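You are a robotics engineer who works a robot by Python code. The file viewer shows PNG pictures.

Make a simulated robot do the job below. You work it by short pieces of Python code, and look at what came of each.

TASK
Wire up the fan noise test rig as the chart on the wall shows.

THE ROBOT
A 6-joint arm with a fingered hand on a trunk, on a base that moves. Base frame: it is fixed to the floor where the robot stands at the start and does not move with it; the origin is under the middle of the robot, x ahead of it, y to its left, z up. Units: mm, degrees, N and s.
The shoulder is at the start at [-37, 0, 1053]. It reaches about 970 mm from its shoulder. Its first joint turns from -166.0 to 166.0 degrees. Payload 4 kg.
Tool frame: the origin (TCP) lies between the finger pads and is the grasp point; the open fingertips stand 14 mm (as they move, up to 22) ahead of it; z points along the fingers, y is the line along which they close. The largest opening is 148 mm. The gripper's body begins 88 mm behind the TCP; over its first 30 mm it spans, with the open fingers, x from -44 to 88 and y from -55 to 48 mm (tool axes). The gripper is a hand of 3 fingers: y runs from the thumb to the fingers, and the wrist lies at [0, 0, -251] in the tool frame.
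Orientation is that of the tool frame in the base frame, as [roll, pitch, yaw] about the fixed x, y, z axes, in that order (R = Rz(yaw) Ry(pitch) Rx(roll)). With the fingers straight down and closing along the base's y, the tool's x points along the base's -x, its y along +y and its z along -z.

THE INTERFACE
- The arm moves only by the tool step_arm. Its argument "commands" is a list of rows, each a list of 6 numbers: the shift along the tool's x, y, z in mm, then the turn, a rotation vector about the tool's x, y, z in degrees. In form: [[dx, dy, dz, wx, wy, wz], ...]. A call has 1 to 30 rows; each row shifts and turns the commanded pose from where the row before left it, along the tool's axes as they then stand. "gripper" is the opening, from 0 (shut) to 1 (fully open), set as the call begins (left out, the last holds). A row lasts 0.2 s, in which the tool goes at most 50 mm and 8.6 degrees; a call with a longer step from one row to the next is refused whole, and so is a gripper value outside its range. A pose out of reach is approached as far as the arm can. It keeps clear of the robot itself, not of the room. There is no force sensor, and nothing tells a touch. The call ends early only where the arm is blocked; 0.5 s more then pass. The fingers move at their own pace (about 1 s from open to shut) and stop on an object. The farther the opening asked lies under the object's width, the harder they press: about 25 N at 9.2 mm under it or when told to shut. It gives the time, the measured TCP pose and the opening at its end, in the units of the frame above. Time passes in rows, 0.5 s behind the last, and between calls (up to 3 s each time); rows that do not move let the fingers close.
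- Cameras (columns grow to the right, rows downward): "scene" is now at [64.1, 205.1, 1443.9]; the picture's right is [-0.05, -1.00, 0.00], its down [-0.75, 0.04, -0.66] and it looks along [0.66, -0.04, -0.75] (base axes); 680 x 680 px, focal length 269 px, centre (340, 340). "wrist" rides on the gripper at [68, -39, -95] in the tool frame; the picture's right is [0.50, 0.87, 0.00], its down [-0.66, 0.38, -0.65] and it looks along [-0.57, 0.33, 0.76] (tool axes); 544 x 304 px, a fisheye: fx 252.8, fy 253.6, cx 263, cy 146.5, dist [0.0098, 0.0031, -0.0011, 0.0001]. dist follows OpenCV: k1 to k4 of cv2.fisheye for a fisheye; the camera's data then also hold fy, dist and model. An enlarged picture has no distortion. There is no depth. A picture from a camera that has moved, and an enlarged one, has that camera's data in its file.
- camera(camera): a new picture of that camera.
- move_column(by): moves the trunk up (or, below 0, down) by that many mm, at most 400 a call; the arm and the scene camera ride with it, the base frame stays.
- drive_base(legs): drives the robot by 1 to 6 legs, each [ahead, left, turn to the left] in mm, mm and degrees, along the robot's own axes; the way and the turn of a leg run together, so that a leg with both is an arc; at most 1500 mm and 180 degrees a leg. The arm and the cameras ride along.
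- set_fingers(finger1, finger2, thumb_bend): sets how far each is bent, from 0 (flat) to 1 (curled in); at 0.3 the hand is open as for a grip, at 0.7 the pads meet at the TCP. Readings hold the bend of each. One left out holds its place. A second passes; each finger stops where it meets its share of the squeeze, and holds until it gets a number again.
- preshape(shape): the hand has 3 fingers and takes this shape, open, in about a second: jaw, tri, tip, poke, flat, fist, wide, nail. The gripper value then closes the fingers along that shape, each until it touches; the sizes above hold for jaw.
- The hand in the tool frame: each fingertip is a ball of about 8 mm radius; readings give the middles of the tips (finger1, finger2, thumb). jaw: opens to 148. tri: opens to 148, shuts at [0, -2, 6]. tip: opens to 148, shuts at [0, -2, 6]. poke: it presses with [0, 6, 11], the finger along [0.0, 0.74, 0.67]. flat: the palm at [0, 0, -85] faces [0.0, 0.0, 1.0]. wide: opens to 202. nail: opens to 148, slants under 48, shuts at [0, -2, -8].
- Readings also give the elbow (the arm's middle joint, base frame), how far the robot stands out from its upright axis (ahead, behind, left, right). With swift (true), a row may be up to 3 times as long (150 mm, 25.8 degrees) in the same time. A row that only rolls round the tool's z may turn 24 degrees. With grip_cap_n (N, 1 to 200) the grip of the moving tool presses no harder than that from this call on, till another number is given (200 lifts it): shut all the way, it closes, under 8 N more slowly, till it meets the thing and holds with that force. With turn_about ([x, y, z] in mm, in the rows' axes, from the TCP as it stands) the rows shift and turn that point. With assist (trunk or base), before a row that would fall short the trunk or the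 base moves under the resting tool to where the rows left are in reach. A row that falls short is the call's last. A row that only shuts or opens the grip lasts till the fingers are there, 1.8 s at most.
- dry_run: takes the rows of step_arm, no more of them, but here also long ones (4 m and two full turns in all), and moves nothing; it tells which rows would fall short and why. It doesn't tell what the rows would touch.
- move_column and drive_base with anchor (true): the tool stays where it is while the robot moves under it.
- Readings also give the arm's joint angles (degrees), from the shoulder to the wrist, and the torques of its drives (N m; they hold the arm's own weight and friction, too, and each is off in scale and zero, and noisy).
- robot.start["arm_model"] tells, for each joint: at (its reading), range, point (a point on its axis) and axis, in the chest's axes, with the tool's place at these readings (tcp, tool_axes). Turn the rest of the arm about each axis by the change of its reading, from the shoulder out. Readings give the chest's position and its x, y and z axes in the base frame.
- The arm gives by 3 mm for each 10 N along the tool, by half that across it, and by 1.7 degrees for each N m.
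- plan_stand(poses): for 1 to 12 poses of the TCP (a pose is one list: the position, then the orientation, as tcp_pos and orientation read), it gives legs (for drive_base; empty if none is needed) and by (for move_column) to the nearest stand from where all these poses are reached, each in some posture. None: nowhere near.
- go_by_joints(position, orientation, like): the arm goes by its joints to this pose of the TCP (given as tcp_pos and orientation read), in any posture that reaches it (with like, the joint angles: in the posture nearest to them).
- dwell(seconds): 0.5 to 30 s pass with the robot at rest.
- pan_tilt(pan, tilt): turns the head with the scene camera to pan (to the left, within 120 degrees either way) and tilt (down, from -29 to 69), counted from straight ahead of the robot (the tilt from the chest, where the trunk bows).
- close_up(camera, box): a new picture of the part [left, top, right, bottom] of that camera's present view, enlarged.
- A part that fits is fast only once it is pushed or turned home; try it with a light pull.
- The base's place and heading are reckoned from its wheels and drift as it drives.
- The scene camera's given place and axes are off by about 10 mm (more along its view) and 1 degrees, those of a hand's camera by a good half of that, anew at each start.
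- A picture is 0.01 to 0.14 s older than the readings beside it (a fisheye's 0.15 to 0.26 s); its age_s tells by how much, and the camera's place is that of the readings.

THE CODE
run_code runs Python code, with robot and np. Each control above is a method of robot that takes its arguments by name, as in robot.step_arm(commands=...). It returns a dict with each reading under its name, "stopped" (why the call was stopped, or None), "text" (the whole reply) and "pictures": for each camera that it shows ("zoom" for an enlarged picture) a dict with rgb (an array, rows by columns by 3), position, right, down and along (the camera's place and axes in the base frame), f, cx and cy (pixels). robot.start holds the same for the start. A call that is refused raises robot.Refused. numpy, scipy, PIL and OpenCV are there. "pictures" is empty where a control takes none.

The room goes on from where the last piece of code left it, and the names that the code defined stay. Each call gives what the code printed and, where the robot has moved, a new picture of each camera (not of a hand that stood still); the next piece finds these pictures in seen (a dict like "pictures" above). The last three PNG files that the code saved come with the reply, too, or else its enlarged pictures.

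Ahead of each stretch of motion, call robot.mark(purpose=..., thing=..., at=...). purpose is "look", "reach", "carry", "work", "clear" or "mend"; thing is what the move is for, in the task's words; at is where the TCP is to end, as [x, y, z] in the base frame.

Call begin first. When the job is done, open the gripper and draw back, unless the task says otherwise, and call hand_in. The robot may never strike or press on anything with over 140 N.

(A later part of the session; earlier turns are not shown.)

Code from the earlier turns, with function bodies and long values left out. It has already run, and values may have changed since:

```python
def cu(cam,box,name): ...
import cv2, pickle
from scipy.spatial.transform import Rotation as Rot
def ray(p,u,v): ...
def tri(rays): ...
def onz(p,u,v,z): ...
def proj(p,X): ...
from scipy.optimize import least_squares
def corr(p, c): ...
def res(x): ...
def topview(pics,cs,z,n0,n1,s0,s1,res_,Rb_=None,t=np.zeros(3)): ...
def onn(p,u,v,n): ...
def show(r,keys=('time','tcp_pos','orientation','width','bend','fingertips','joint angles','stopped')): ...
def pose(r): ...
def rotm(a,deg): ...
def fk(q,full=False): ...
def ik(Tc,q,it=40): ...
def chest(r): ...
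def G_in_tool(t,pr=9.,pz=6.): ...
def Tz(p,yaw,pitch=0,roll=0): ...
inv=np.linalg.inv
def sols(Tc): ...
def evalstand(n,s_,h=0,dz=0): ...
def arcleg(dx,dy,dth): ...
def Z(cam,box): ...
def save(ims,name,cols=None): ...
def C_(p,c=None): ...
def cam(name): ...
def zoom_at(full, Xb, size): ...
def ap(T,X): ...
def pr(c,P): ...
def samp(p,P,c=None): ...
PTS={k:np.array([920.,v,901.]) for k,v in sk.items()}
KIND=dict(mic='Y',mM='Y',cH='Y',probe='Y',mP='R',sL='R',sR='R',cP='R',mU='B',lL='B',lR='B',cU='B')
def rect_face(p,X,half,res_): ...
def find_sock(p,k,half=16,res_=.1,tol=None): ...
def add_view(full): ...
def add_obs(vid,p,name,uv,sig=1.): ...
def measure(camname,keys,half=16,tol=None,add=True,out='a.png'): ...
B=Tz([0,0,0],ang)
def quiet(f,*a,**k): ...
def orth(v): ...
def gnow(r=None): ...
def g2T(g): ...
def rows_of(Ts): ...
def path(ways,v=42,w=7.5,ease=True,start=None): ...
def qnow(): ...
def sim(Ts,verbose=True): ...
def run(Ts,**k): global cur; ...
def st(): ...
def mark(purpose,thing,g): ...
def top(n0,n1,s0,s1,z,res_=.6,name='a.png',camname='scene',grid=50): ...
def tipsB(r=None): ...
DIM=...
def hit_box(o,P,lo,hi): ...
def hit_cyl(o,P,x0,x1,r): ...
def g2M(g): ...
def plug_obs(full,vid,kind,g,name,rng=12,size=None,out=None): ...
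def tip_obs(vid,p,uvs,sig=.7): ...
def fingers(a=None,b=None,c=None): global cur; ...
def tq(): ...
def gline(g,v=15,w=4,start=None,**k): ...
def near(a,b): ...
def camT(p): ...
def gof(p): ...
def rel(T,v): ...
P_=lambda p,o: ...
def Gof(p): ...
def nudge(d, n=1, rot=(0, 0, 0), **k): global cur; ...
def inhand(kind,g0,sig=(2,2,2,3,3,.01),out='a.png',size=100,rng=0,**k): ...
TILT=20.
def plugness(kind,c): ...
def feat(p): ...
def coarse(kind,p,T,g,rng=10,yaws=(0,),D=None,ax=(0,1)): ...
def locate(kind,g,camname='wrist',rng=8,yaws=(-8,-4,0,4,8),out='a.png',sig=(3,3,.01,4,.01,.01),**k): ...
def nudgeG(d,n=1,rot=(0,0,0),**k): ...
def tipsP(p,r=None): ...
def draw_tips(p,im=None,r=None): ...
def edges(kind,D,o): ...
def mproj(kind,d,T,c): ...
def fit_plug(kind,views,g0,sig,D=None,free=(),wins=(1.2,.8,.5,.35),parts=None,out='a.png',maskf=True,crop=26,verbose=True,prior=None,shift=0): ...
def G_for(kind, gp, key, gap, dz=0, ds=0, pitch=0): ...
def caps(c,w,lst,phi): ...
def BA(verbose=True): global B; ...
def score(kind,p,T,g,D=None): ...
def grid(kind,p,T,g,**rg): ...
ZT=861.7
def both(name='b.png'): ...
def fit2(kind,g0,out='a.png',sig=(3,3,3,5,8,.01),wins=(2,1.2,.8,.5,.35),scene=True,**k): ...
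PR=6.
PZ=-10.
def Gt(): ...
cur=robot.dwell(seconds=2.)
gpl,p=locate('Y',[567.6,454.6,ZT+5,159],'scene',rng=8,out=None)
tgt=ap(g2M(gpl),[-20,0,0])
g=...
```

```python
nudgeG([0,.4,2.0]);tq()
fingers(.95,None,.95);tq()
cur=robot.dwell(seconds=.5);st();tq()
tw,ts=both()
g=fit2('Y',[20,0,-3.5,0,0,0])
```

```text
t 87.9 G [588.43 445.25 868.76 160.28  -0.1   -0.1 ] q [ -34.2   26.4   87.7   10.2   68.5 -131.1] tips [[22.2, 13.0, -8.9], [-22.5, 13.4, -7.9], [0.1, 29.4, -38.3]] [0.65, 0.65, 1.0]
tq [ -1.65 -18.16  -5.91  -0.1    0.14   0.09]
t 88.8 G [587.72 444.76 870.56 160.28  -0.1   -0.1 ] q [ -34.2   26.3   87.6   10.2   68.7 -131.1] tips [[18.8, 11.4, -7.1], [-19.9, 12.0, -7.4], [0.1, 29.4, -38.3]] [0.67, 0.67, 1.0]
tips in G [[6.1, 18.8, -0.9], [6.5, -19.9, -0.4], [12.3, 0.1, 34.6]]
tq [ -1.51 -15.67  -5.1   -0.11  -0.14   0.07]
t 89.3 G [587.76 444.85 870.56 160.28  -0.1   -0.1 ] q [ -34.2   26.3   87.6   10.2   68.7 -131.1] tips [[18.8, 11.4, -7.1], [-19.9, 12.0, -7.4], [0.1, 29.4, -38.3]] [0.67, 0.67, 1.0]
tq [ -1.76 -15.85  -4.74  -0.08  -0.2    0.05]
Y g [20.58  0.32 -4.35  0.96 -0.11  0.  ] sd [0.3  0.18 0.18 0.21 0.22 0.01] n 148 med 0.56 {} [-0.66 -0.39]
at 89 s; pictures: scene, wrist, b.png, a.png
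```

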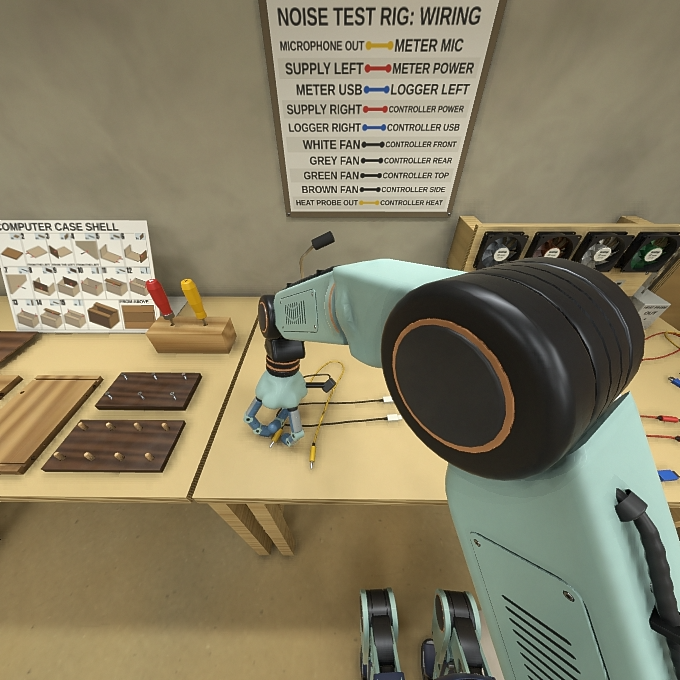

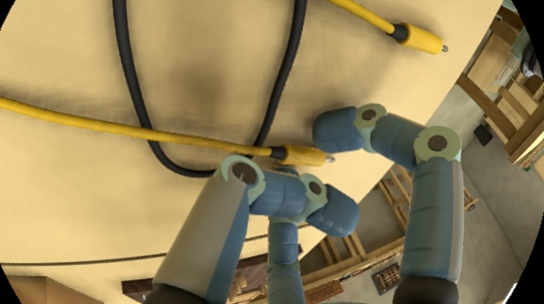

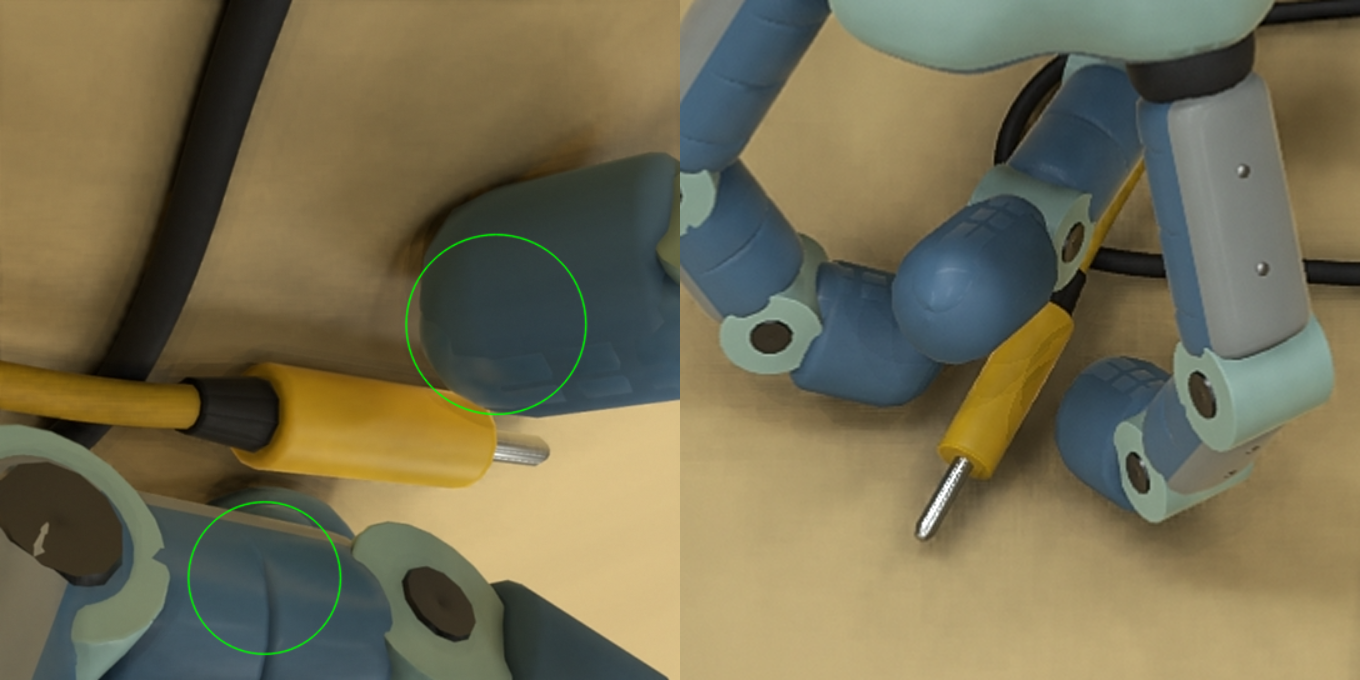

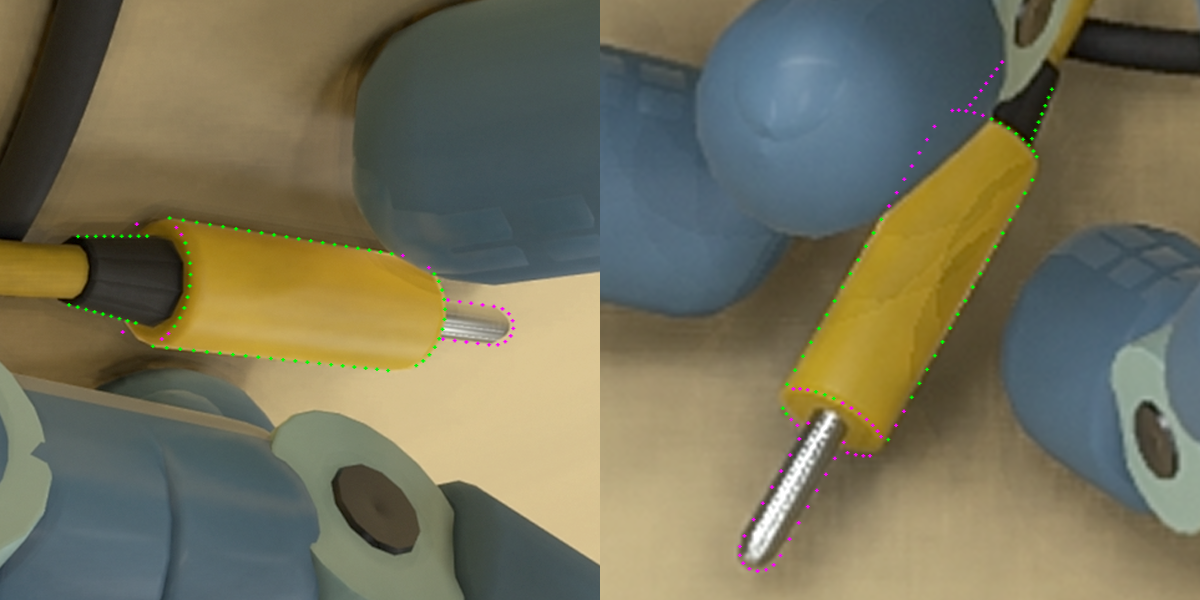

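```python
nudgeG([0,0,2.3],2);tq()
g=fit2('Y',g,out=None,scene=False)
fingers(.97,None,.97);tq()
cur=robot.dwell(seconds=.5);st();tq()
tw,ts=both()
g=fit2('Y',[20,0,-4.5,0,0,0])
```

```text
t 90.2 G [588.23 444.46 870.56 160.38  -0.    -0.1 ] q [ -34.3   26.2   87.5   10.1   68.9 -131. ] tips [[20.5, 11.1, -6.9], [-19.6, 11.3, -5.5], [0.1, 29.4, -38.3]] [0.66, 0.66, 1.0]
tq [ -1.56 -17.35  -5.67   0.13   0.13   0.01]
Y g [20.58  0.82 -5.42  1.29 -0.42  0.  ] sd [0.31 0.18 0.19 0.23 0.24 0.01] n 84 med 0.33 {} 
t 91.5 G [588.33 444.43 870.06 160.28   0.    -0.1 ] q [ -34.3   26.3   87.6   10.1   68.7 -131. ] tips [[12.0, 6.8, -9.1], [-11.7, 6.2, -9.3], [-1.2, 28.3, -39.4]] [0.73, 0.72, 1.0]
tips in G [[1.1, 12.0, -0.6], [0.4, -11.7, -0.6], [10.9, -1.2, 35.3]]
tq [ -1.91 -19.22  -6.52   0.26   0.26   0.06]
t 92.0 G [588.33 444.43 870.06 160.28   0.    -0.1 ] q [ -34.3   26.3   87.6   10.1   68.7 -131. ] tips [[12.0, 6.8, -9.1], [-11.7, 6.2, -9.3], [0.0, 26.8, -40.8]] [0.73, 0.72, 1.0]
tq [ -1.89 -19.05  -6.46   0.27   0.25   0.06]
Y g [19.96  0.92 -4.25  1.25  0.61  0.  ] sd [0.42 0.3  0.26 0.25 0.28 0.01] n 111 med 0.64 {} [-0.01 -0.13]
at 92 s; pictures: scene, wrist, b.png, a.png
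```

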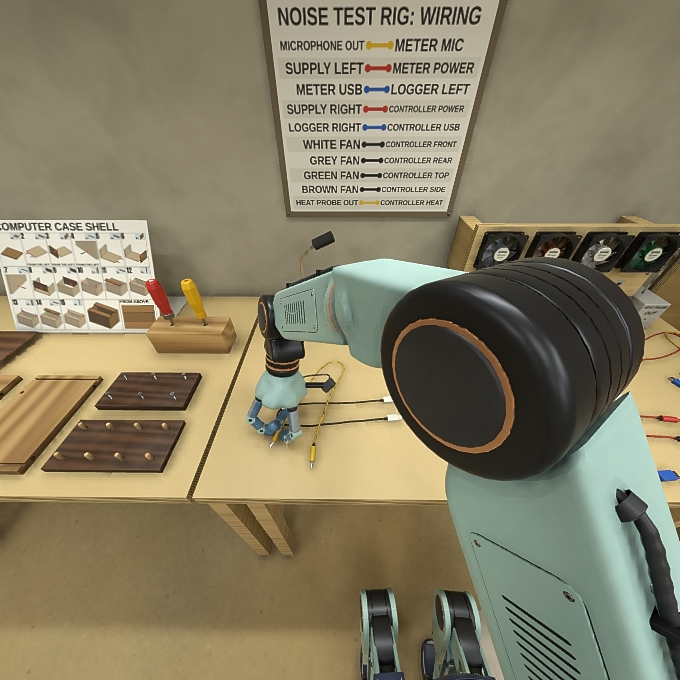

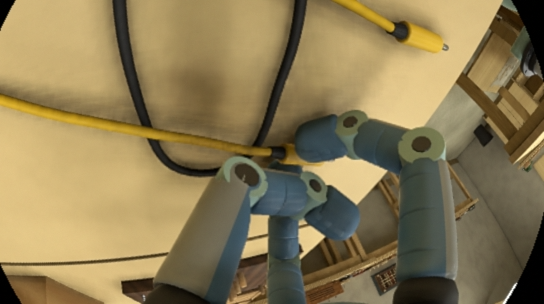

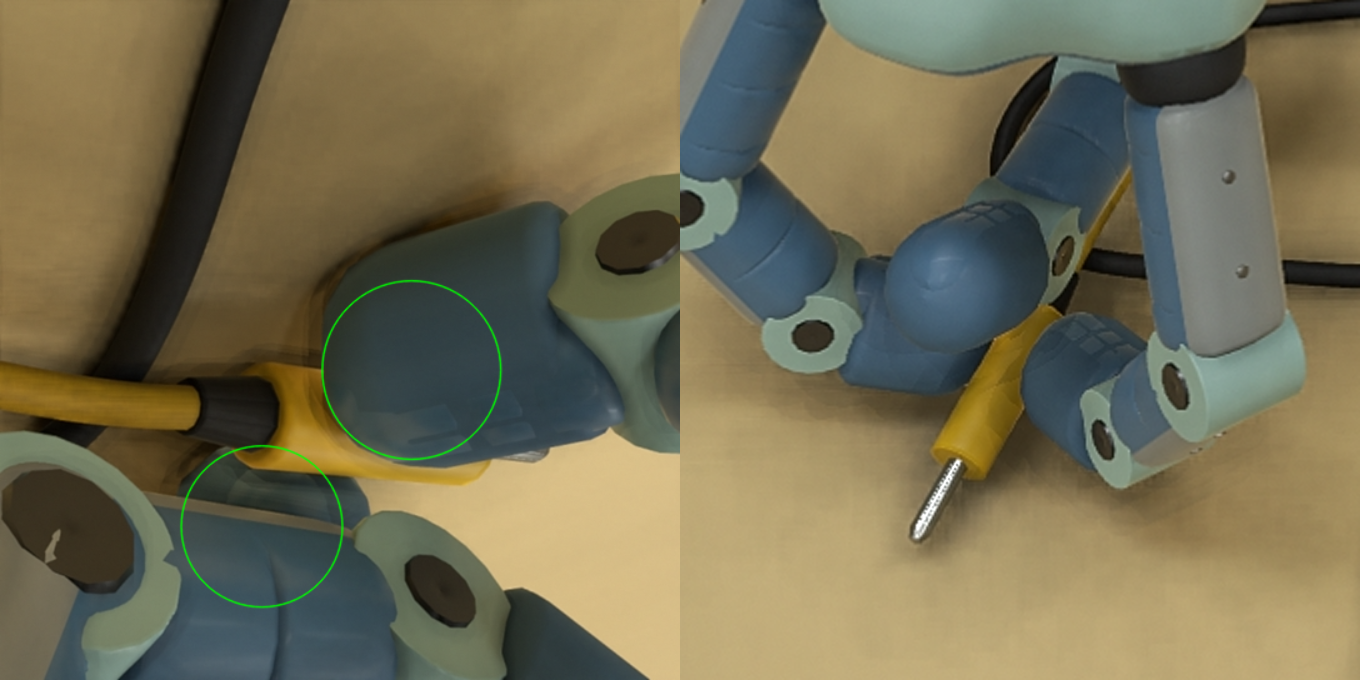

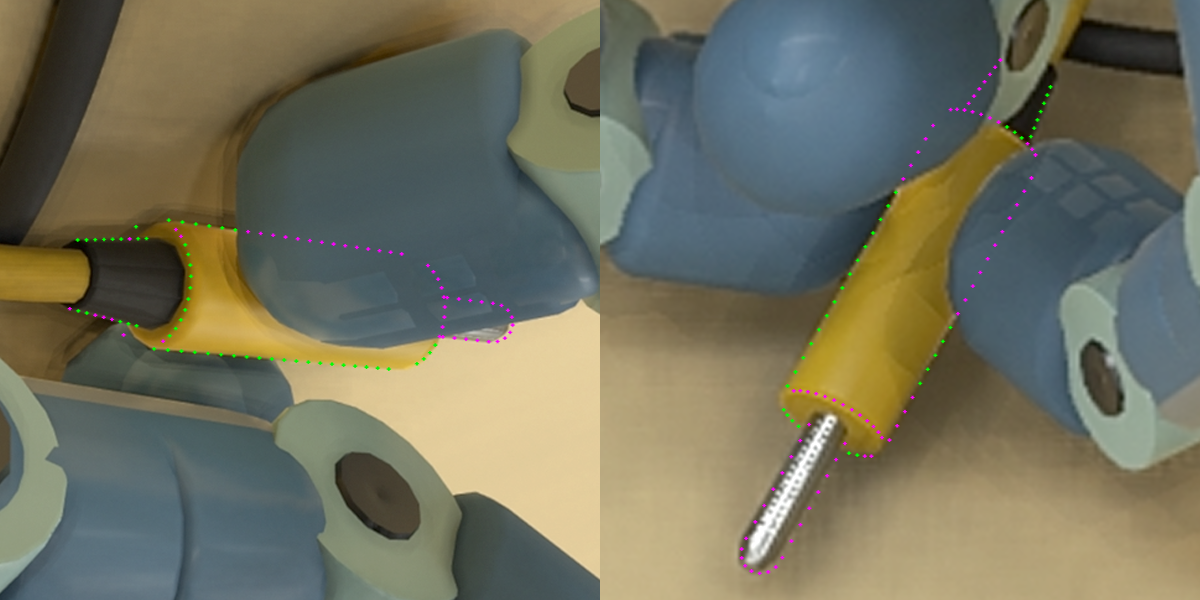

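```python
mark('carry','yellow plug to METER MIC',[903,331,900,0])
nudge([0,0,24],4);tq()
g=fit2('Y',g,out='b.png')
cur=robot.dwell(seconds=1.5);st()
g=fit2('Y',g)
```

```text
t 93.3 G [589.32 446.62 894.46 160.38  -0.    -0.1 ] q [ -34.7   24.7   86.1    9.9   71.7 -130. ] tips [[12.0, 6.8, -9.1], [-11.7, 6.2, -9.3], [0.7, 26.3, -43.5]] [0.73, 0.72, 1.0]
tq [ -1.68 -19.15  -6.65   0.34   0.33   0.01]
Y g [ 19.75   0.35  -0.98  -0.95 -11.16   0.  ] sd [0.41 0.27 0.23 0.27 0.37 0.01] n 127 med 0.89 {} [-0.09 -0.71]
t 94.8 G [589.29 446.53 894.46 160.38  -0.    -0.1 ] q [ -34.7   24.7   86.1   10.    71.7 -130.1] tips [[12.0, 6.8, -9.1], [-11.7, 6.2, -9.3], [0.2, 28.0, -40.8]] [0.73, 0.72, 1.0]
Y g [ 19.9    0.2   -1.06  -1.35 -11.06   0.  ] sd [0.41 0.27 0.23 0.26 0.35 0.01] n 121 med 0.91 {} [ 0.1  -1.12]
at 95 s; pictures: scene, wrist, b.png, a.png
```

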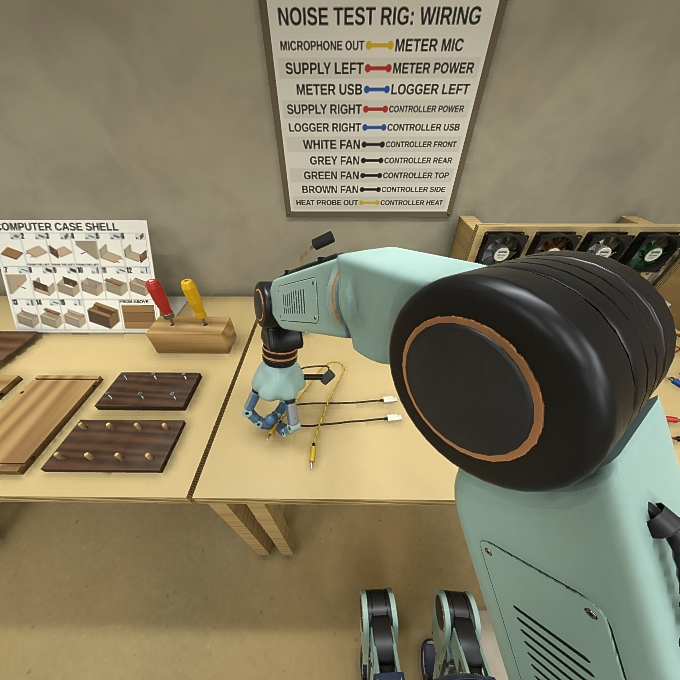

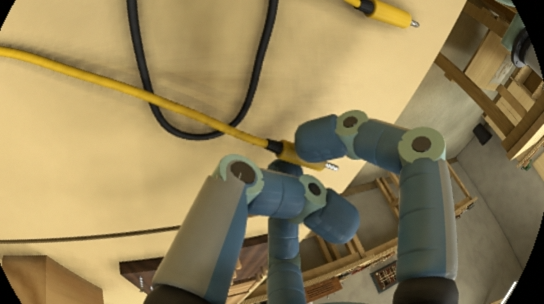

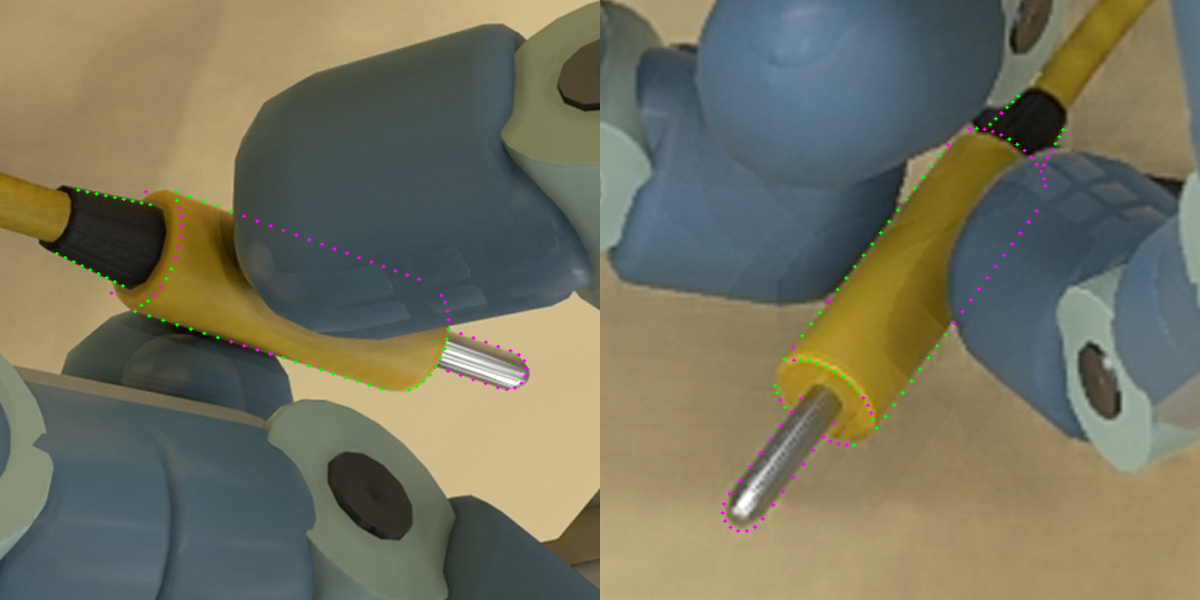

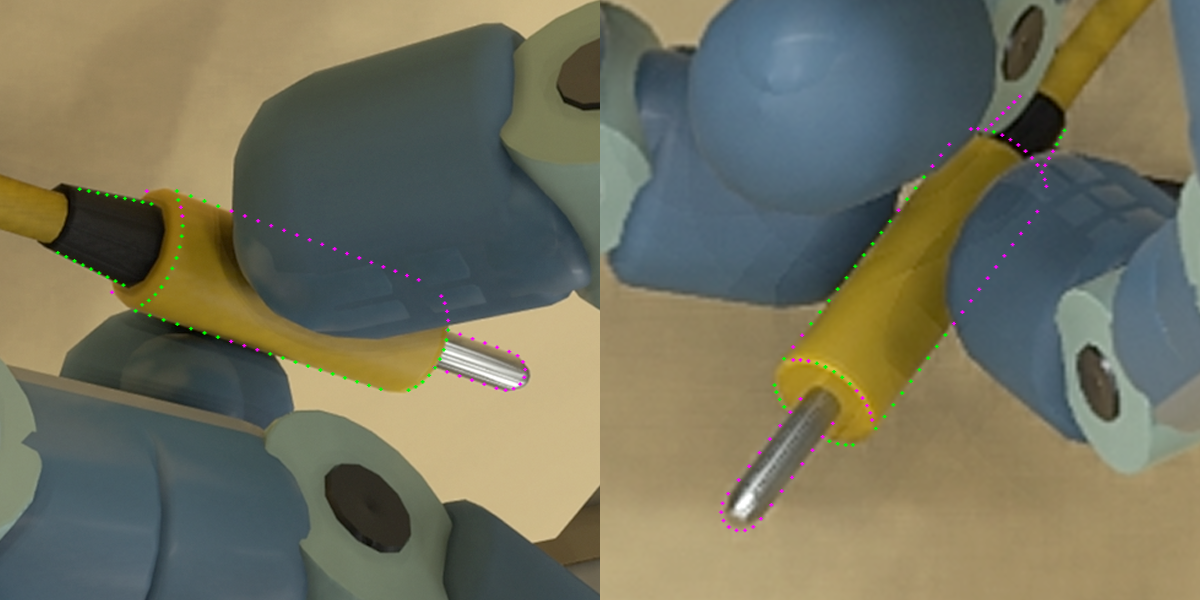

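```python
GP=g.copy();S=PTS['mM'];print(S)
gi=[S[0]-25-34,S[1],S[2]-2,0,0,0]
mark('carry','yellow plug to METER MIC',gi)
Ts=path([[630,440,906,130],[730,400,912,62],[820,342,905,10],gi],v=30,w=8);ok,Q=sim(Ts)
if ok:
    run(Ts)
    tw,ts=both()
```

```text
[920.   332.98 901.73]
sim ok True n 22 end [-22.  32.  70. -15.  49.  29.   0.] min [ -35.   18.   70.  -15.   40. -130.    0.] max [-22.  32.  92.  17.  72.  29.   0.] min|J6| 40.0 maxstep [ 1.  4.  7.  4.  4. 10.]
t 99.7 G [859.52 331.33 897.33  -0.03   0.7   -0.2 ] q [-22.1  32.   69.9 -14.9  49.7  28.5] tips [[10.0, 3.5, -10.4], [-12.2, 5.7, -9.1], [0.2, 28.0, -40.8]] [0.74, 0.73, 1.0]
at 100 s; pictures: scene, wrist, b.png
```

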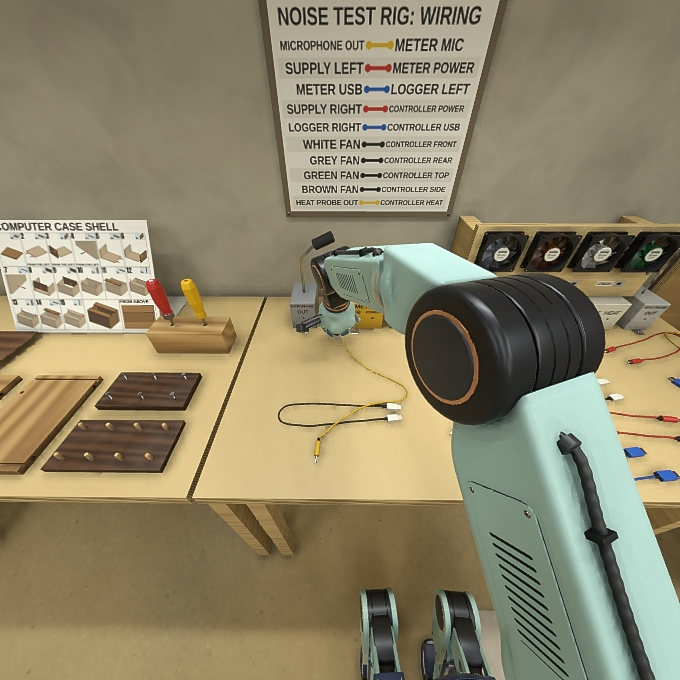

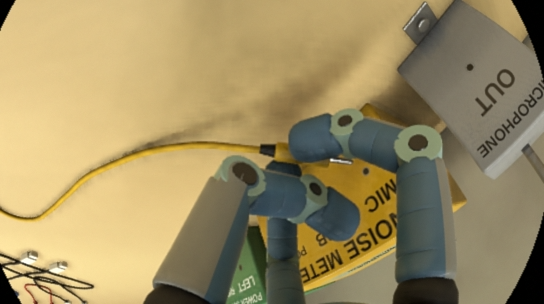

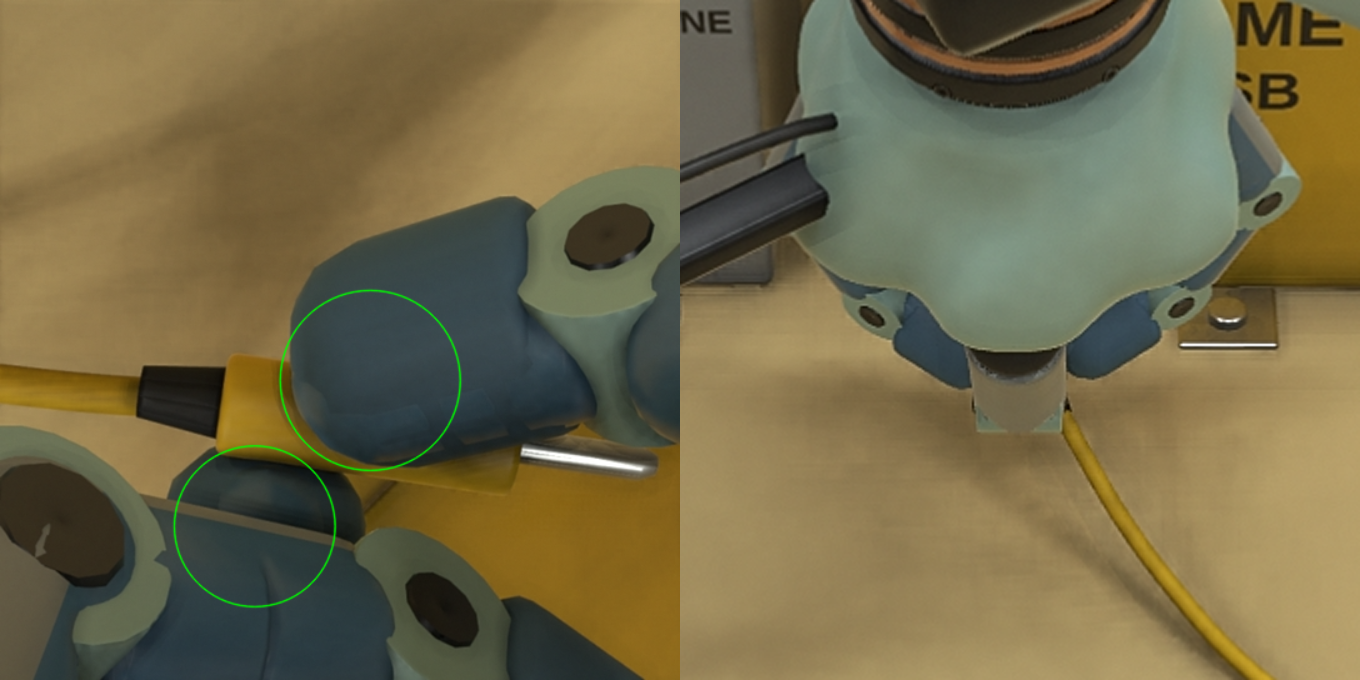

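```python
def pivot(c,d,yaw,pitch,roll=0):
    g=np.array([0,0,0,yaw,pitch,roll],float);g[:3]=np.array(c)+g2M(g)[:3,0]*d;return g
def search(kind,p,T,c,d,yaws,pitches,rolls=(0,),rng=2.5):
    # best edge response over orientations about the pinch, with image shifts
    D=DIM[kind];cc=C_(p);F=feat(p);fr=(cv2.dilate(p['fing'],np.ones((9,9)))==0).astype('f4');out=[]
    sh=np.arange(-rng,rng+.01,.5);dx,dy=[a.ravel() for a in np.meshgrid(sh,sh)]
    for yw in yaws:
        for pt in pitches:
          for rl in rolls:
            g=pivot(c,d,yw,pt,rl);uv,nr,V,sc,part=mproj(kind,D,T@g2M(g),cc);V&=(part!=2)|(kind in'BK');uv,nr=uv[V],nr[V]
            def S(A,o):
                u=(uv[None]+np.c_[dx,dy][:,None]*sc+o*sc*nr[None]-.5).astype('f4');return cv2.remap(A,u[...,0],u[...,1],1)
            s_=(np.sqrt(np.linalg.norm(S(F,.4)-S(F,-.4),axis=2))*S(fr,-.8)).mean(1);i=s_.argmax()
            g[:3]+=T[:3,:3].T@(dx[i]*cc['right']+dy[i]*cc['down']);out.append((s_[i],g))
    out.sort(key=lambda a:-a[0]);return out[0][1]
G=Gof(tw);p=zoom_at(cam('wrist'),ap(G,[8,0,0]),110)
g=search('Y',p,G,[0,0,-4.5],20,np.arange(0,45,3),np.arange(-40,0,3));print(g)
g,D,_=fit_plug('Y',[(p,G)],g,[2,2,2,5,5,.01],parts=(0,1,2,4),wins=(.9,.6,.4,.3))
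print('axis at pinch',ap(g2M(g),[-20,0,0]))
f=measure('wrist',['mic','mM','mU','mP','sL'],half=8,add=False,out='b.png')
```

```text
[ 15.23   9.14   3.43  30.   -25.     0.  ]
Y g [ 15.92   8.49   2.4   29.09 -24.45   0.  ] sd [0.25 0.16 0.17 0.63 0.46 0.01] n 47 med 0.62 {} 
axis at pinch [ 0.01 -0.36 -5.88]
mic [ 0.   -2.13  0.19] [4.4 4.3] 15 146
mM [-0.   0.6 -0.4] [4.7 4.5] 16 158
sL [-0.    2.23 -1.63] [6.5 6.3] 31 289
at 100 s; pictures: a.png, b.png
```

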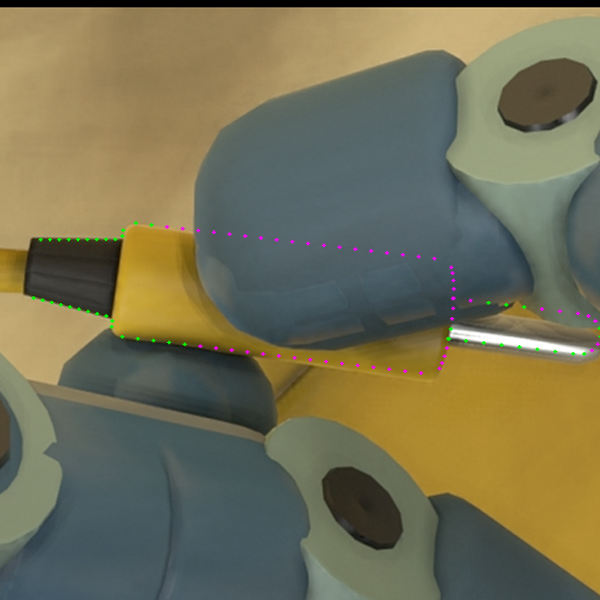

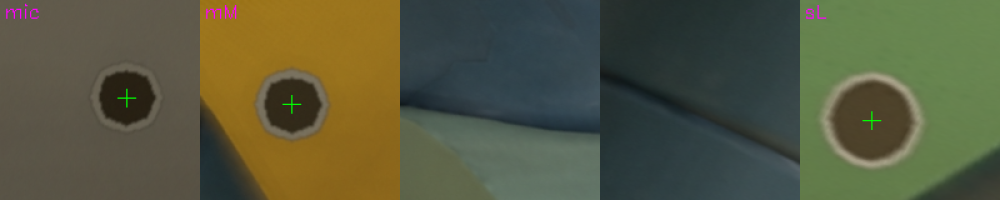

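```python
import inspect
def fit_plug(kind,views,g0,sig,D=None,free=(),wins=(1.2,.8,.5,.35),parts=None,out='a.png',maskf=True,crop=28,verbose=True,prior=None,shift=0,pinch=None):
    parts=parts or ((0,2,4) if kind in'YRB' else (0,1,2,3,4))
    D=dict(D or DIM[kind]);g0=np.array(g0,float);nf=len(free);ns=2*(len(views)-1) if shift else 0
    x=np.r_[g0,[D[k] for k in free],np.zeros(ns)];xp=x.copy();sg=np.r_[sig,[2.]*nf,[shift]*ns]
    if prior is not None:xp[:6]=prior
    cams=[C_(p) for p,_ in views]
    def Tv(x,i):
        T=views[i][1]@g2M(x[:6])
        if ns and i:T[:3,3]+=x[4+nf+2*i]*cams[i]['right']+x[5+nf+2*i]*cams[i]['down']
        return T
    def model(x,i):
        d=dict(D);d.update(zip(free,x[6:]));return mproj(kind,d,Tv(x,i),cams[i])
    if ns:
        for i in range(1,len(views)):
            gi=coarse(kind,views[i][0],views[i][1],g0,max(3,2.*shift),D=D,ax=(0,1));X0=ap(views[i][1],g0[:3]);du=(pr(cams[i],ap(views[i][1],gi[:3]))-pr(cams[i],X0))*((X0-cams[i]['position'])@cams[i]['along'])/cams[i]['f'];x[4+nf+2*i:6+nf+2*i]=du
    for w in wins:
        M=[]
        for i,(p,_) in enumerate(views):
            F=feat(p);uv,nr,V,sc,part=model(x,i);V=V&np.isin(part,parts);ww=max(w*sc,2.5);m=int(max(5,.45*sc*2));k=np.arange(-int(ww*2)-m,int(ww*2)+m+1)*.5;S=(uv[:,None]+k[None,:,None]*nr[:,None]-.5).astype('f4')
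            f=cv2.remap(F,S[...,0],S[...,1],cv2.INTER_LINEAR,borderMode=cv2.BORDER_REPLICATE);n_=len(k);dv=f[:,m+2:n_-m+2]-f[:,m-2:n_-m-2];gm=np.linalg.norm(dv,axis=2)/2;kk=k[m:n_-m];pt=part[:,None]
            fg=cv2.remap(p['fing'],S[...,0],S[...,1],cv2.INTER_NEAREST,borderMode=cv2.BORDER_REPLICATE);fi=fg[:,:n_-2*m]
            pn=plugness(kind,f);pi_,po=pn[:,:n_-2*m],pn[:,2*m:];br=f.sum(2);bi,bo=br[:,:n_-2*m],br[:,2*m:]
            pol=np.where(pt==4,np.clip((bo-bi)/40,0,1)*(bi<170),np.where(kind=='K',1.-fi,np.where(pt==0,np.clip(pi_*2,0,1)*(.45+.55*np.clip((pi_-po)*2,0,1)),np.where(pt==2,np.minimum(pi_,po)*2,1.-fi).clip(0,1))))
            if kind in'YR':
                sat=(f.max(2)-f.min(2))/(f.max(2)+10);ds=sat[:,m+2:n_-m+2]-sat[:,m-2:n_-m-2];gm=np.where(pt==1,np.maximum(ds,0)*60,gm);pol=np.where(pt==1,(1.-fi)*(1-fg[:,2*m:]),pol)
            pk=np.zeros_like(gm,bool);pk[:,1:-1]=(gm[:,1:-1]>=gm[:,2:])&(gm[:,1:-1]>=gm[:,:-2])
            sco=np.where(pk&(pol>.3),np.sqrt(gm)*pol*np.exp(-.5*(kk/ww)**2),0);j=np.clip(sco.argmax(1),1,len(kk)-2);ii=np.arange(len(j))
            a,b,c=gm[ii,j-1],gm[ii,j],gm[ii,j+1];off=kk[j]+.25*np.clip((a-c)/(a-2*b+c-1e-9),-1,1);e=uv+off[:,None]*nr
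            H_,W_=F.shape[:2];ok=V&(sco.max(1)>0)&(b>1.2)&(e>3).all(1)&(e[:,0]<W_-3)&(e[:,1]<H_-3)
            if maskf:
                ei=np.clip((e-nr*sc*1.1).astype(int),0,[W_-1,H_-1]);ok&=(p['fing'][ei[:,1],ei[:,0]]==0)
            M.append((ok,e,nr,sc,V,np.where((part==2)|(part==3)|((part==1)&(kind!='K')),2.,1.)))
        def f_(x):
            r=[(((model(x,i)[0]-e)*nr).sum(1)/ws)[ok]/np.hypot(.5,.05*sc) for i,(ok,e,nr,sc,_,ws) in enumerate(M)]
            if pinch is not None:
                a=g2M(x[:6]);q=a[:3,3]-a[:3,0]*a[0,3]/a[0,0];r.append([(q[1]-pinch[0])/pinch[1]*1.7])
            return np.concatenate(r)
        act=[i for i in range(len(x)) if sg[i]>.02]
        for _ in range(3):
            r=f_(x);Jm=np.zeros((len(r),len(x)))
            for i in act:Jm[:,i]=(f_(x+.01*np.eye(len(x))[i])-r)/.01
            wt=1/(1+(r/max(1.2,w*5))**2);A=(Jm.T*wt)@Jm/3+np.diag(1/sg**2);x=x-np.linalg.solve(A,(Jm.T*wt)@r/3+(x-xp)/sg**2)
    r=f_(x);sd=np.sqrt(np.diag(inv(A)));ims=[]
    for i,(p,T) in enumerate(views):
        uv,nr,V,sc,part=model(x,i);ok,e=M[i][:2];c=pr(cams[i],ap(Tv(x,i),[-D['L']/2+3,0,0]));z=640/(2*crop*sc);Mx=np.array([[z,0,320-z*(c[0]-.5)],[0,z,240-z*(c[1]-.5)]])
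        im=cv2.warpAffine(p['rgb'],Mx,(640,480),flags=cv2.INTER_CUBIC);im=(255*(im/255.)**.8).astype('u1')
        for a,v,k_,b in zip(uv,V,ok,e):
            if v:cv2.circle(im,tuple(int(t) for t in ((a-c)*z+[320,240])*16),20,(0,255,0) if k_ and np.linalg.norm(a-b)<max(1,.2*sc) else (255,0,255),-1,cv2.LINE_AA,4)
        ims.append(im);p['Mx']=Mx
    if out:save(ims,out,cols=min(3,len(ims)))
    D.update(zip(free,x[6:]));D['cov']=inv(A)[:6,:6]
    if verbose:print(kind,'g',x[:6],'sd',sd[:6],'n',len(r),'med',np.median(np.abs(r)).round(2),{k:round(float(D[k]),2) for k in free},x[6+nf:] if ns else '')
    return x[:6],D,ims
def camfix(found,verbose=True):
    # correction E (bench frame) so that true = E @ (pose from the picture)
    ks=list(found);cs_=[C_(found[k][0]) for k in ks];Bi=inv(B);o=ap(Bi,cs_[0]['position'])
    ds=[Bi[:3,:3]@ray(c,*found[k][1])[1] for k,c in zip(ks,cs_)]
    def f(x):
        R=Rot.from_rotvec(np.radians(x[3:])).as_matrix();r=[]
        for k,d in zip(ks,ds):
            v=PTS[k]-o-x[:3];r+=list(np.cross(R@d,v)/np.hypot(.08,np.linalg.norm(v)*3e-4))
        return np.r_[r,x[:3]/1.5,x[3:]/.15]
    s=least_squares(f,np.zeros(6),loss='soft_l1',f_scale=2);x=s.x;R=Rot.from_rotvec(np.radians(x[3:])).as_matrix();E=np.eye(4);E[:3,:3]=R;E[:3,3]=o+x[:3]-R@o
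    if verbose:print('camfix',ks,x,'sd',np.sqrt(np.diag(inv(s.jac.T@s.jac)))[:3],'res',np.abs(s.fun[:-6]).max().round(1))
    return E
g,D,ims=fit_plug('Y',[(p,G)],g,[2,2,2,5,5,.01],parts=(0,1,2,4),wins=(.9,.6,.4,.3),pinch=(0,.7))
E=camfix(f);GB=E@inv(B)@G;tip=ap(GB@g2M(g),[DIM['Y']['Lp'],0,0]);print('tip-socket',tip-PTS['mM'],'G',GB[:3,3],'axis at pinch',ap(g2M(g),[-20,0,0]))
```

```text
Y g [ 15.67   8.3    3.01  28.47 -25.38   0.  ] sd [0.17 0.14 0.12 0.64 0.47 0.01] n 79 med 0.56 {} 
camfix ['mic', 'mM', 'sL'] [-4.46 -0.06  1.84 -0.14 -0.01  0.54] sd [0.32 0.24 0.4 ] res 0.7
tip-socket [-36.45  12.61   6.29] G [856.98 331.02 899.49] axis at pinch [-0.22 -0.32 -5.56]
at 100 s; pictures: a.png
```

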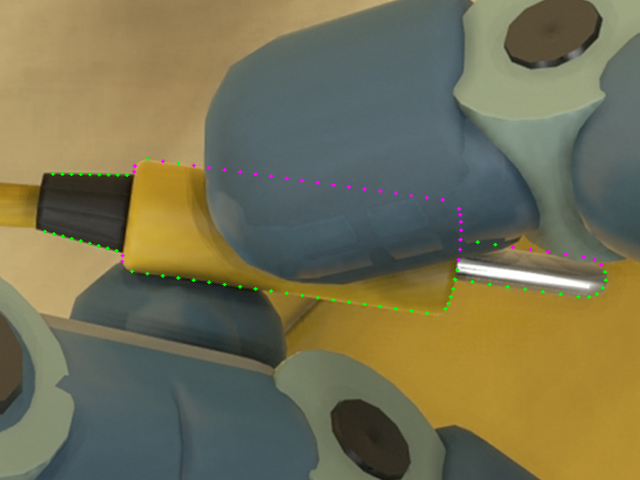

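```python
vid=add_view(cam('wrist'))
for k,(p_,uv) in f.items():add_obs(vid,p_,k,uv)
BA()
def axis_ang(M):return np.degrees(np.arctan2(M[1,0],M[0,0])),-np.degrees(np.arcsin(M[2,0]))
STATE={}
def look(kind,g,key,others=(),srch=None,out='a.png',d=None,sig=(1.5,1.5,1.5,6,6,.01),tol=4,**k):
    fw_=cam('wrist');G=Gof(fw_);p=zoom_at(fw_,ap(G@g2M(g),[-8,0,0]),115);L=DIM[kind]
    if srch:
        M=g2M(g);d_=M[0,3]/M[0,0];c=M[:3,3]-M[:3,0]*d_
        g=search(kind,p,G,c,d_,g[3]+np.arange(-srch,srch+1,3),g[4]+np.arange(-srch,srch+1,3),(g[5],))
    k.setdefault('parts',(0,1,2,4) if kind in'YR' else (0,1,2,3,4));k.setdefault('wins',(1.,.6,.4,.3));k.setdefault('pinch',(0,.8))
    g,D,ims=fit_plug(kind,[(p,G)],g,sig,out=None,**k)
    fd=quiet(measure,'wrist',[key,*others],half=9,add=False,out=None,tol=tol+3)
    E=camfix(fd) if fd else np.eye(4);GB=E@inv(B)@G;M=GB@g2M(g);tip=ap(M,[L['Lp'],0,0])-PTS[key]
    a=g2M(g);e=Rot.from_matrix(M[:3,:3]).as_euler('xyz',degrees=True)
    print('tip-socket',tip,'plug yaw,pitch,roll',e[::-1],'G',GB[:3,3]-PTS[key],'pinch yz',(a[:3,3]-a[:3,0]*a[0,3]/a[0,0])[1:],'d',round(a[0,3]/a[0,0],1))
    im=ims[0];c=C_(p);Mx=p['Mx']
    for X,col in((ap(B@inv(E),PTS[key]),(0,255,255)),(ap(B@inv(E),PTS[key]+tip*[0,1,1]),(255,0,0))):
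        cv2.drawMarker(im,tuple(int(round(v)) for v in Mx@np.r_[pr(c,X)-.5,1]),col,0,12,1)
    if out:save(im,out)
    STATE.update(g=g,tip=tip,GB=GB,M=M,fd=fd,E=E,p=p,ang=e[::-1]);return g
def move_tip(target,rot=(0,0,0),n=None,**k):
    # turn about the pinch by rot (bench axes) and shift so the tip ends at target (relative to the socket)
    key=STATE['key'];tp=STATE['tip']+PTS[key];Gp=STATE['GB'][:3,3];R=Rot.from_rotvec(np.radians(rot)).as_matrix()
    d=PTS[key]+np.array(target,float)-(Gp+R@(tp-Gp));n=n or int(max(1,np.ceil(np.linalg.norm(d)/12),np.ceil(np.linalg.norm(rot)/6)))
    print('move',d);return nudge(d,n,rot,**k)
STATE['key']='mM'
g=look('Y',g,'mM',['mic','sL'],out=None)
move_tip([-8,0,0],(0,5,-14))
g=look('Y',g,'mM',['mic','sL'],srch=12)
```

```text
scene [ 8.58  9.39  7.23 -0.13 -0.65 -0.42  0.01] [1.12 1.91 1.66 0.12 0.1  0.1  0.1 ]
wrist [-11.96  -1.44  -8.81  -0.24   0.29   0.27   0.11] [0.48 0.64 1.09 0.09 0.11 0.12 0.1 ]
B [ 1.66 -4.46 -0.04 19.45] [0.96 1.57 0.47 0.13]
rms 0.058 max [0.31 0.14] K1a 1 vn [0.68 0.41 0.32 0.03 0.08 0.11] last [-1.93 -0.18  0.88 -0.05  0.12 -0.3 ] zsock 900.85 {'Y1a': array([545.43, 416.99, 867.99]), 'K1a': array([667.45, 216.  , 865.73])}
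Y g [ 15.68   7.96   3.15  28.54 -25.48   0.  ] sd [0.18 0.14 0.13 0.68 0.5  0.01] n 78 med 0.57 {} 
camfix ['mM', 'mic', 'sL'] [-2.09  0.41  0.74 -0.18  0.    0.28] sd [0.3  0.22 0.4 ] res 0.4
tip-socket [-36.39  12.64   6.29] plug yaw,pitch,roll [ 29.09 -24.7   -0.13] G [-62.99  -1.58  -2.4 ] pinch yz [-0.56 -5.35] d 19.8
move [25.09 -5.7  -3.81]
t 100.7 G [883.98 325.78 894.13 -13.8    5.3   -0.6 ] q [-21.6  41.2  52.  -14.5  64.5  39.1] tips [[10.0, 3.5, -10.4], [-12.2, 5.7, -9.1], [0.2, 28.0, -40.8]] [0.74, 0.73, 1.0]
Y g [ 15.     8.46   3.74  30.34 -26.8    0.  ] sd [0.57 0.43 0.41 1.4  0.94 0.01] n 59 med 0.49 {} 
camfix ['mic', 'sL'] [ 2.46 -1.96 -0.3  -0.01 -0.02  0.04] sd [0.54 0.4  0.42] res 0.1
tip-socket [-6.46 -0.97  1.29] plug yaw,pitch,roll [ 15.75 -21.96   2.08] G [-35.62  -9.07  -6.15] pinch yz [-0.32 -5.03] d 19.5
at 101 s; pictures: scene, wrist, a.png
```

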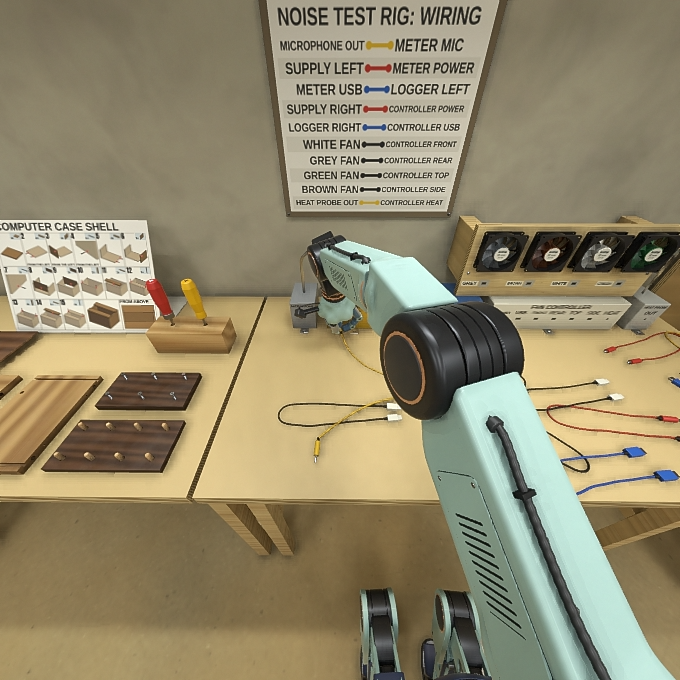

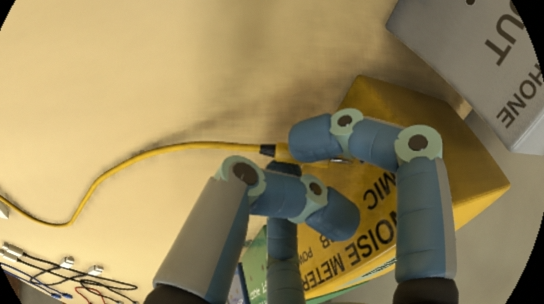

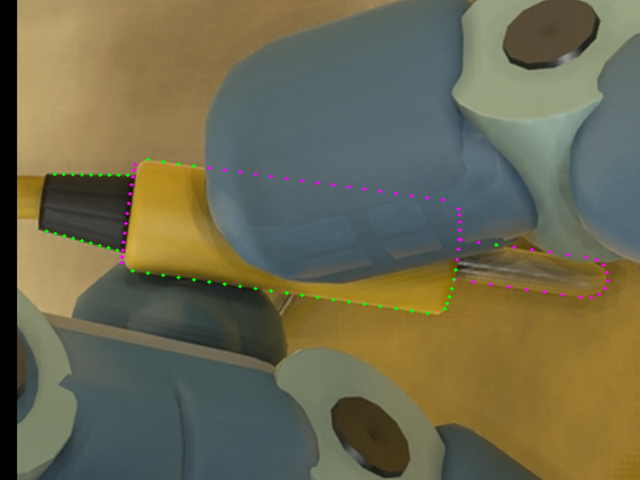

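```python
g=np.array([15.68,7.96,3.15,28.54,-25.48,0]);DIM['Y']['c']=1.75
def retip(g):
    M=STATE['GB']@g2M(g);k=KIND[STATE['key']];STATE['tip']=ap(M,[DIM[k]['Lp']-DIM[k].get('c',0),0,0])-PTS[STATE['key']];STATE['M']=M;print('tipc',STATE['tip'])
retip(g)
move_tip([-6,0,0],(0,-5,10))
g2=look('Y',g,'mM',['mic','sL','mU'],sig=(.4,.4,.4,1.5,1.5,.01));retip(g)
```

```text
tipc [-7.34 -2.34 -0.28]
move [ 3.56 -2.41 -2.1 ]
t 101.5 G [886.83 324.21 893.38  -3.65   0.1    0.  ] q [-20.9  36.5  62.3 -15.   52.6  30.5] tips [[10.0, 3.5, -10.4], [-12.2, 5.7, -9.1], [0.2, 28.0, -40.8]] [0.74, 0.73, 1.0]
Y g [ 15.73   8.04   3.13  28.94 -25.24   0.  ] sd [0.22 0.17 0.15 0.63 0.46 0.01] n 55 med 0.4 {} 
camfix ['mM', 'mic'] [ 4.13 -1.94 -1.91  0.37  0.01 -0.17] sd [0.24 0.48 0.31] res 0.7
tip-socket [-2.97  0.71 -0.06] plug yaw,pitch,roll [ 24.98 -25.38   0.25] G [-30.5  -11.51  -9.14] pinch yz [-0.65 -5.35] d 19.9
tipc [-4.45 -0.11 -0.74]
at 101 s; pictures: scene, wrist, a.png
```

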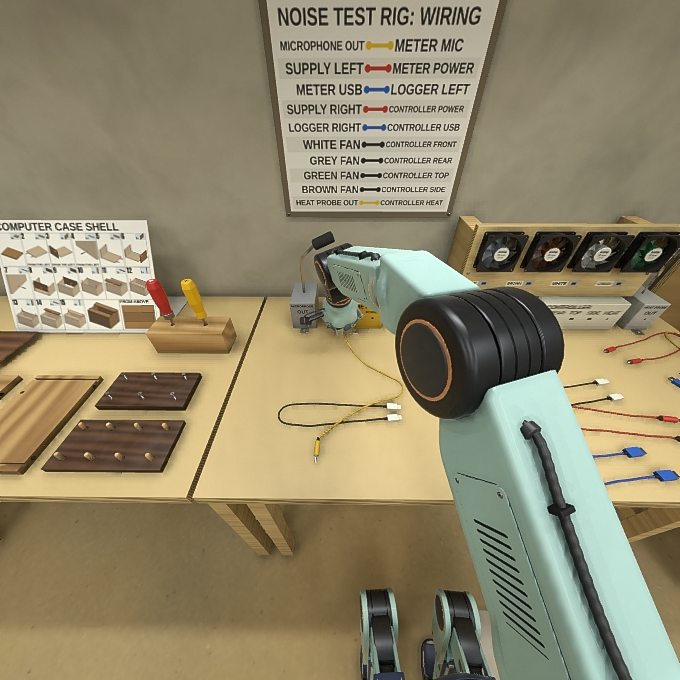

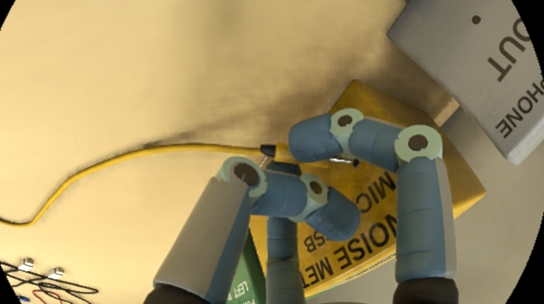

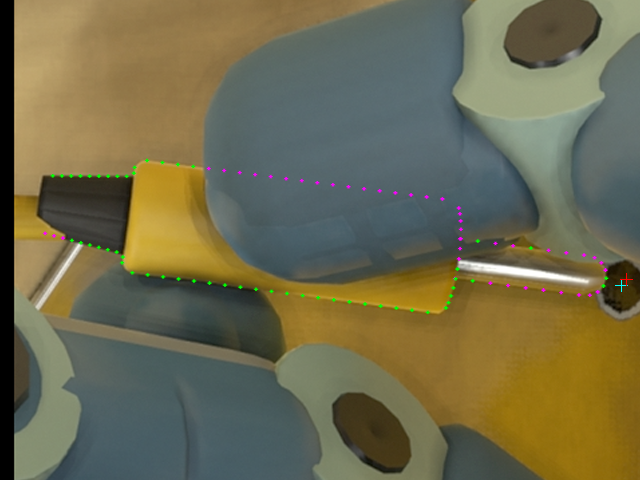

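```python
mark('work','yellow plug into METER MIC',[900,333,906,0])
tq();nudge([6.3,.5,1.1],2);tq()
g2=look('Y',g,'mM',['mic','sL','mU'],sig=(1,1,1,3,3,.01),crop=34)
```

```text
tq [ -1.89 -22.58  -7.75  -0.06  -0.35   0.05]
t 102.3 G [892.28 325.15 894.58  -3.75   0.2   -0.  ] q [-20.7  37.8  59.6 -14.6  54.1  30. ] tips [[10.5, 2.8, -9.9], [-12.3, 5.7, -11.0], [0.2, 28.0, -40.8]] [0.74, 0.73, 1.0]
tq [ -1.18 -24.    -7.61  -0.17  -0.4    0.08]
Y g [ 15.04   7.68   2.95  28.76 -24.22   0.  ] sd [0.48 0.38 0.36 1.3  0.9  0.01] n 52 med 0.29 {} 
camfix ['mic'] [ 0.16 -1.69 -0.54 -0.02  0.01 -0.03] sd [1.31 0.52 0.76] res 0.1
tip-socket [-0.51  0.3   2.18] plug yaw,pitch,roll [ 24.88 -24.06  -0.06] G [-27.47 -11.64  -6.35] pinch yz [-0.57 -4.77] d 18.8
at 102 s; pictures: scene, wrist, a.png
```

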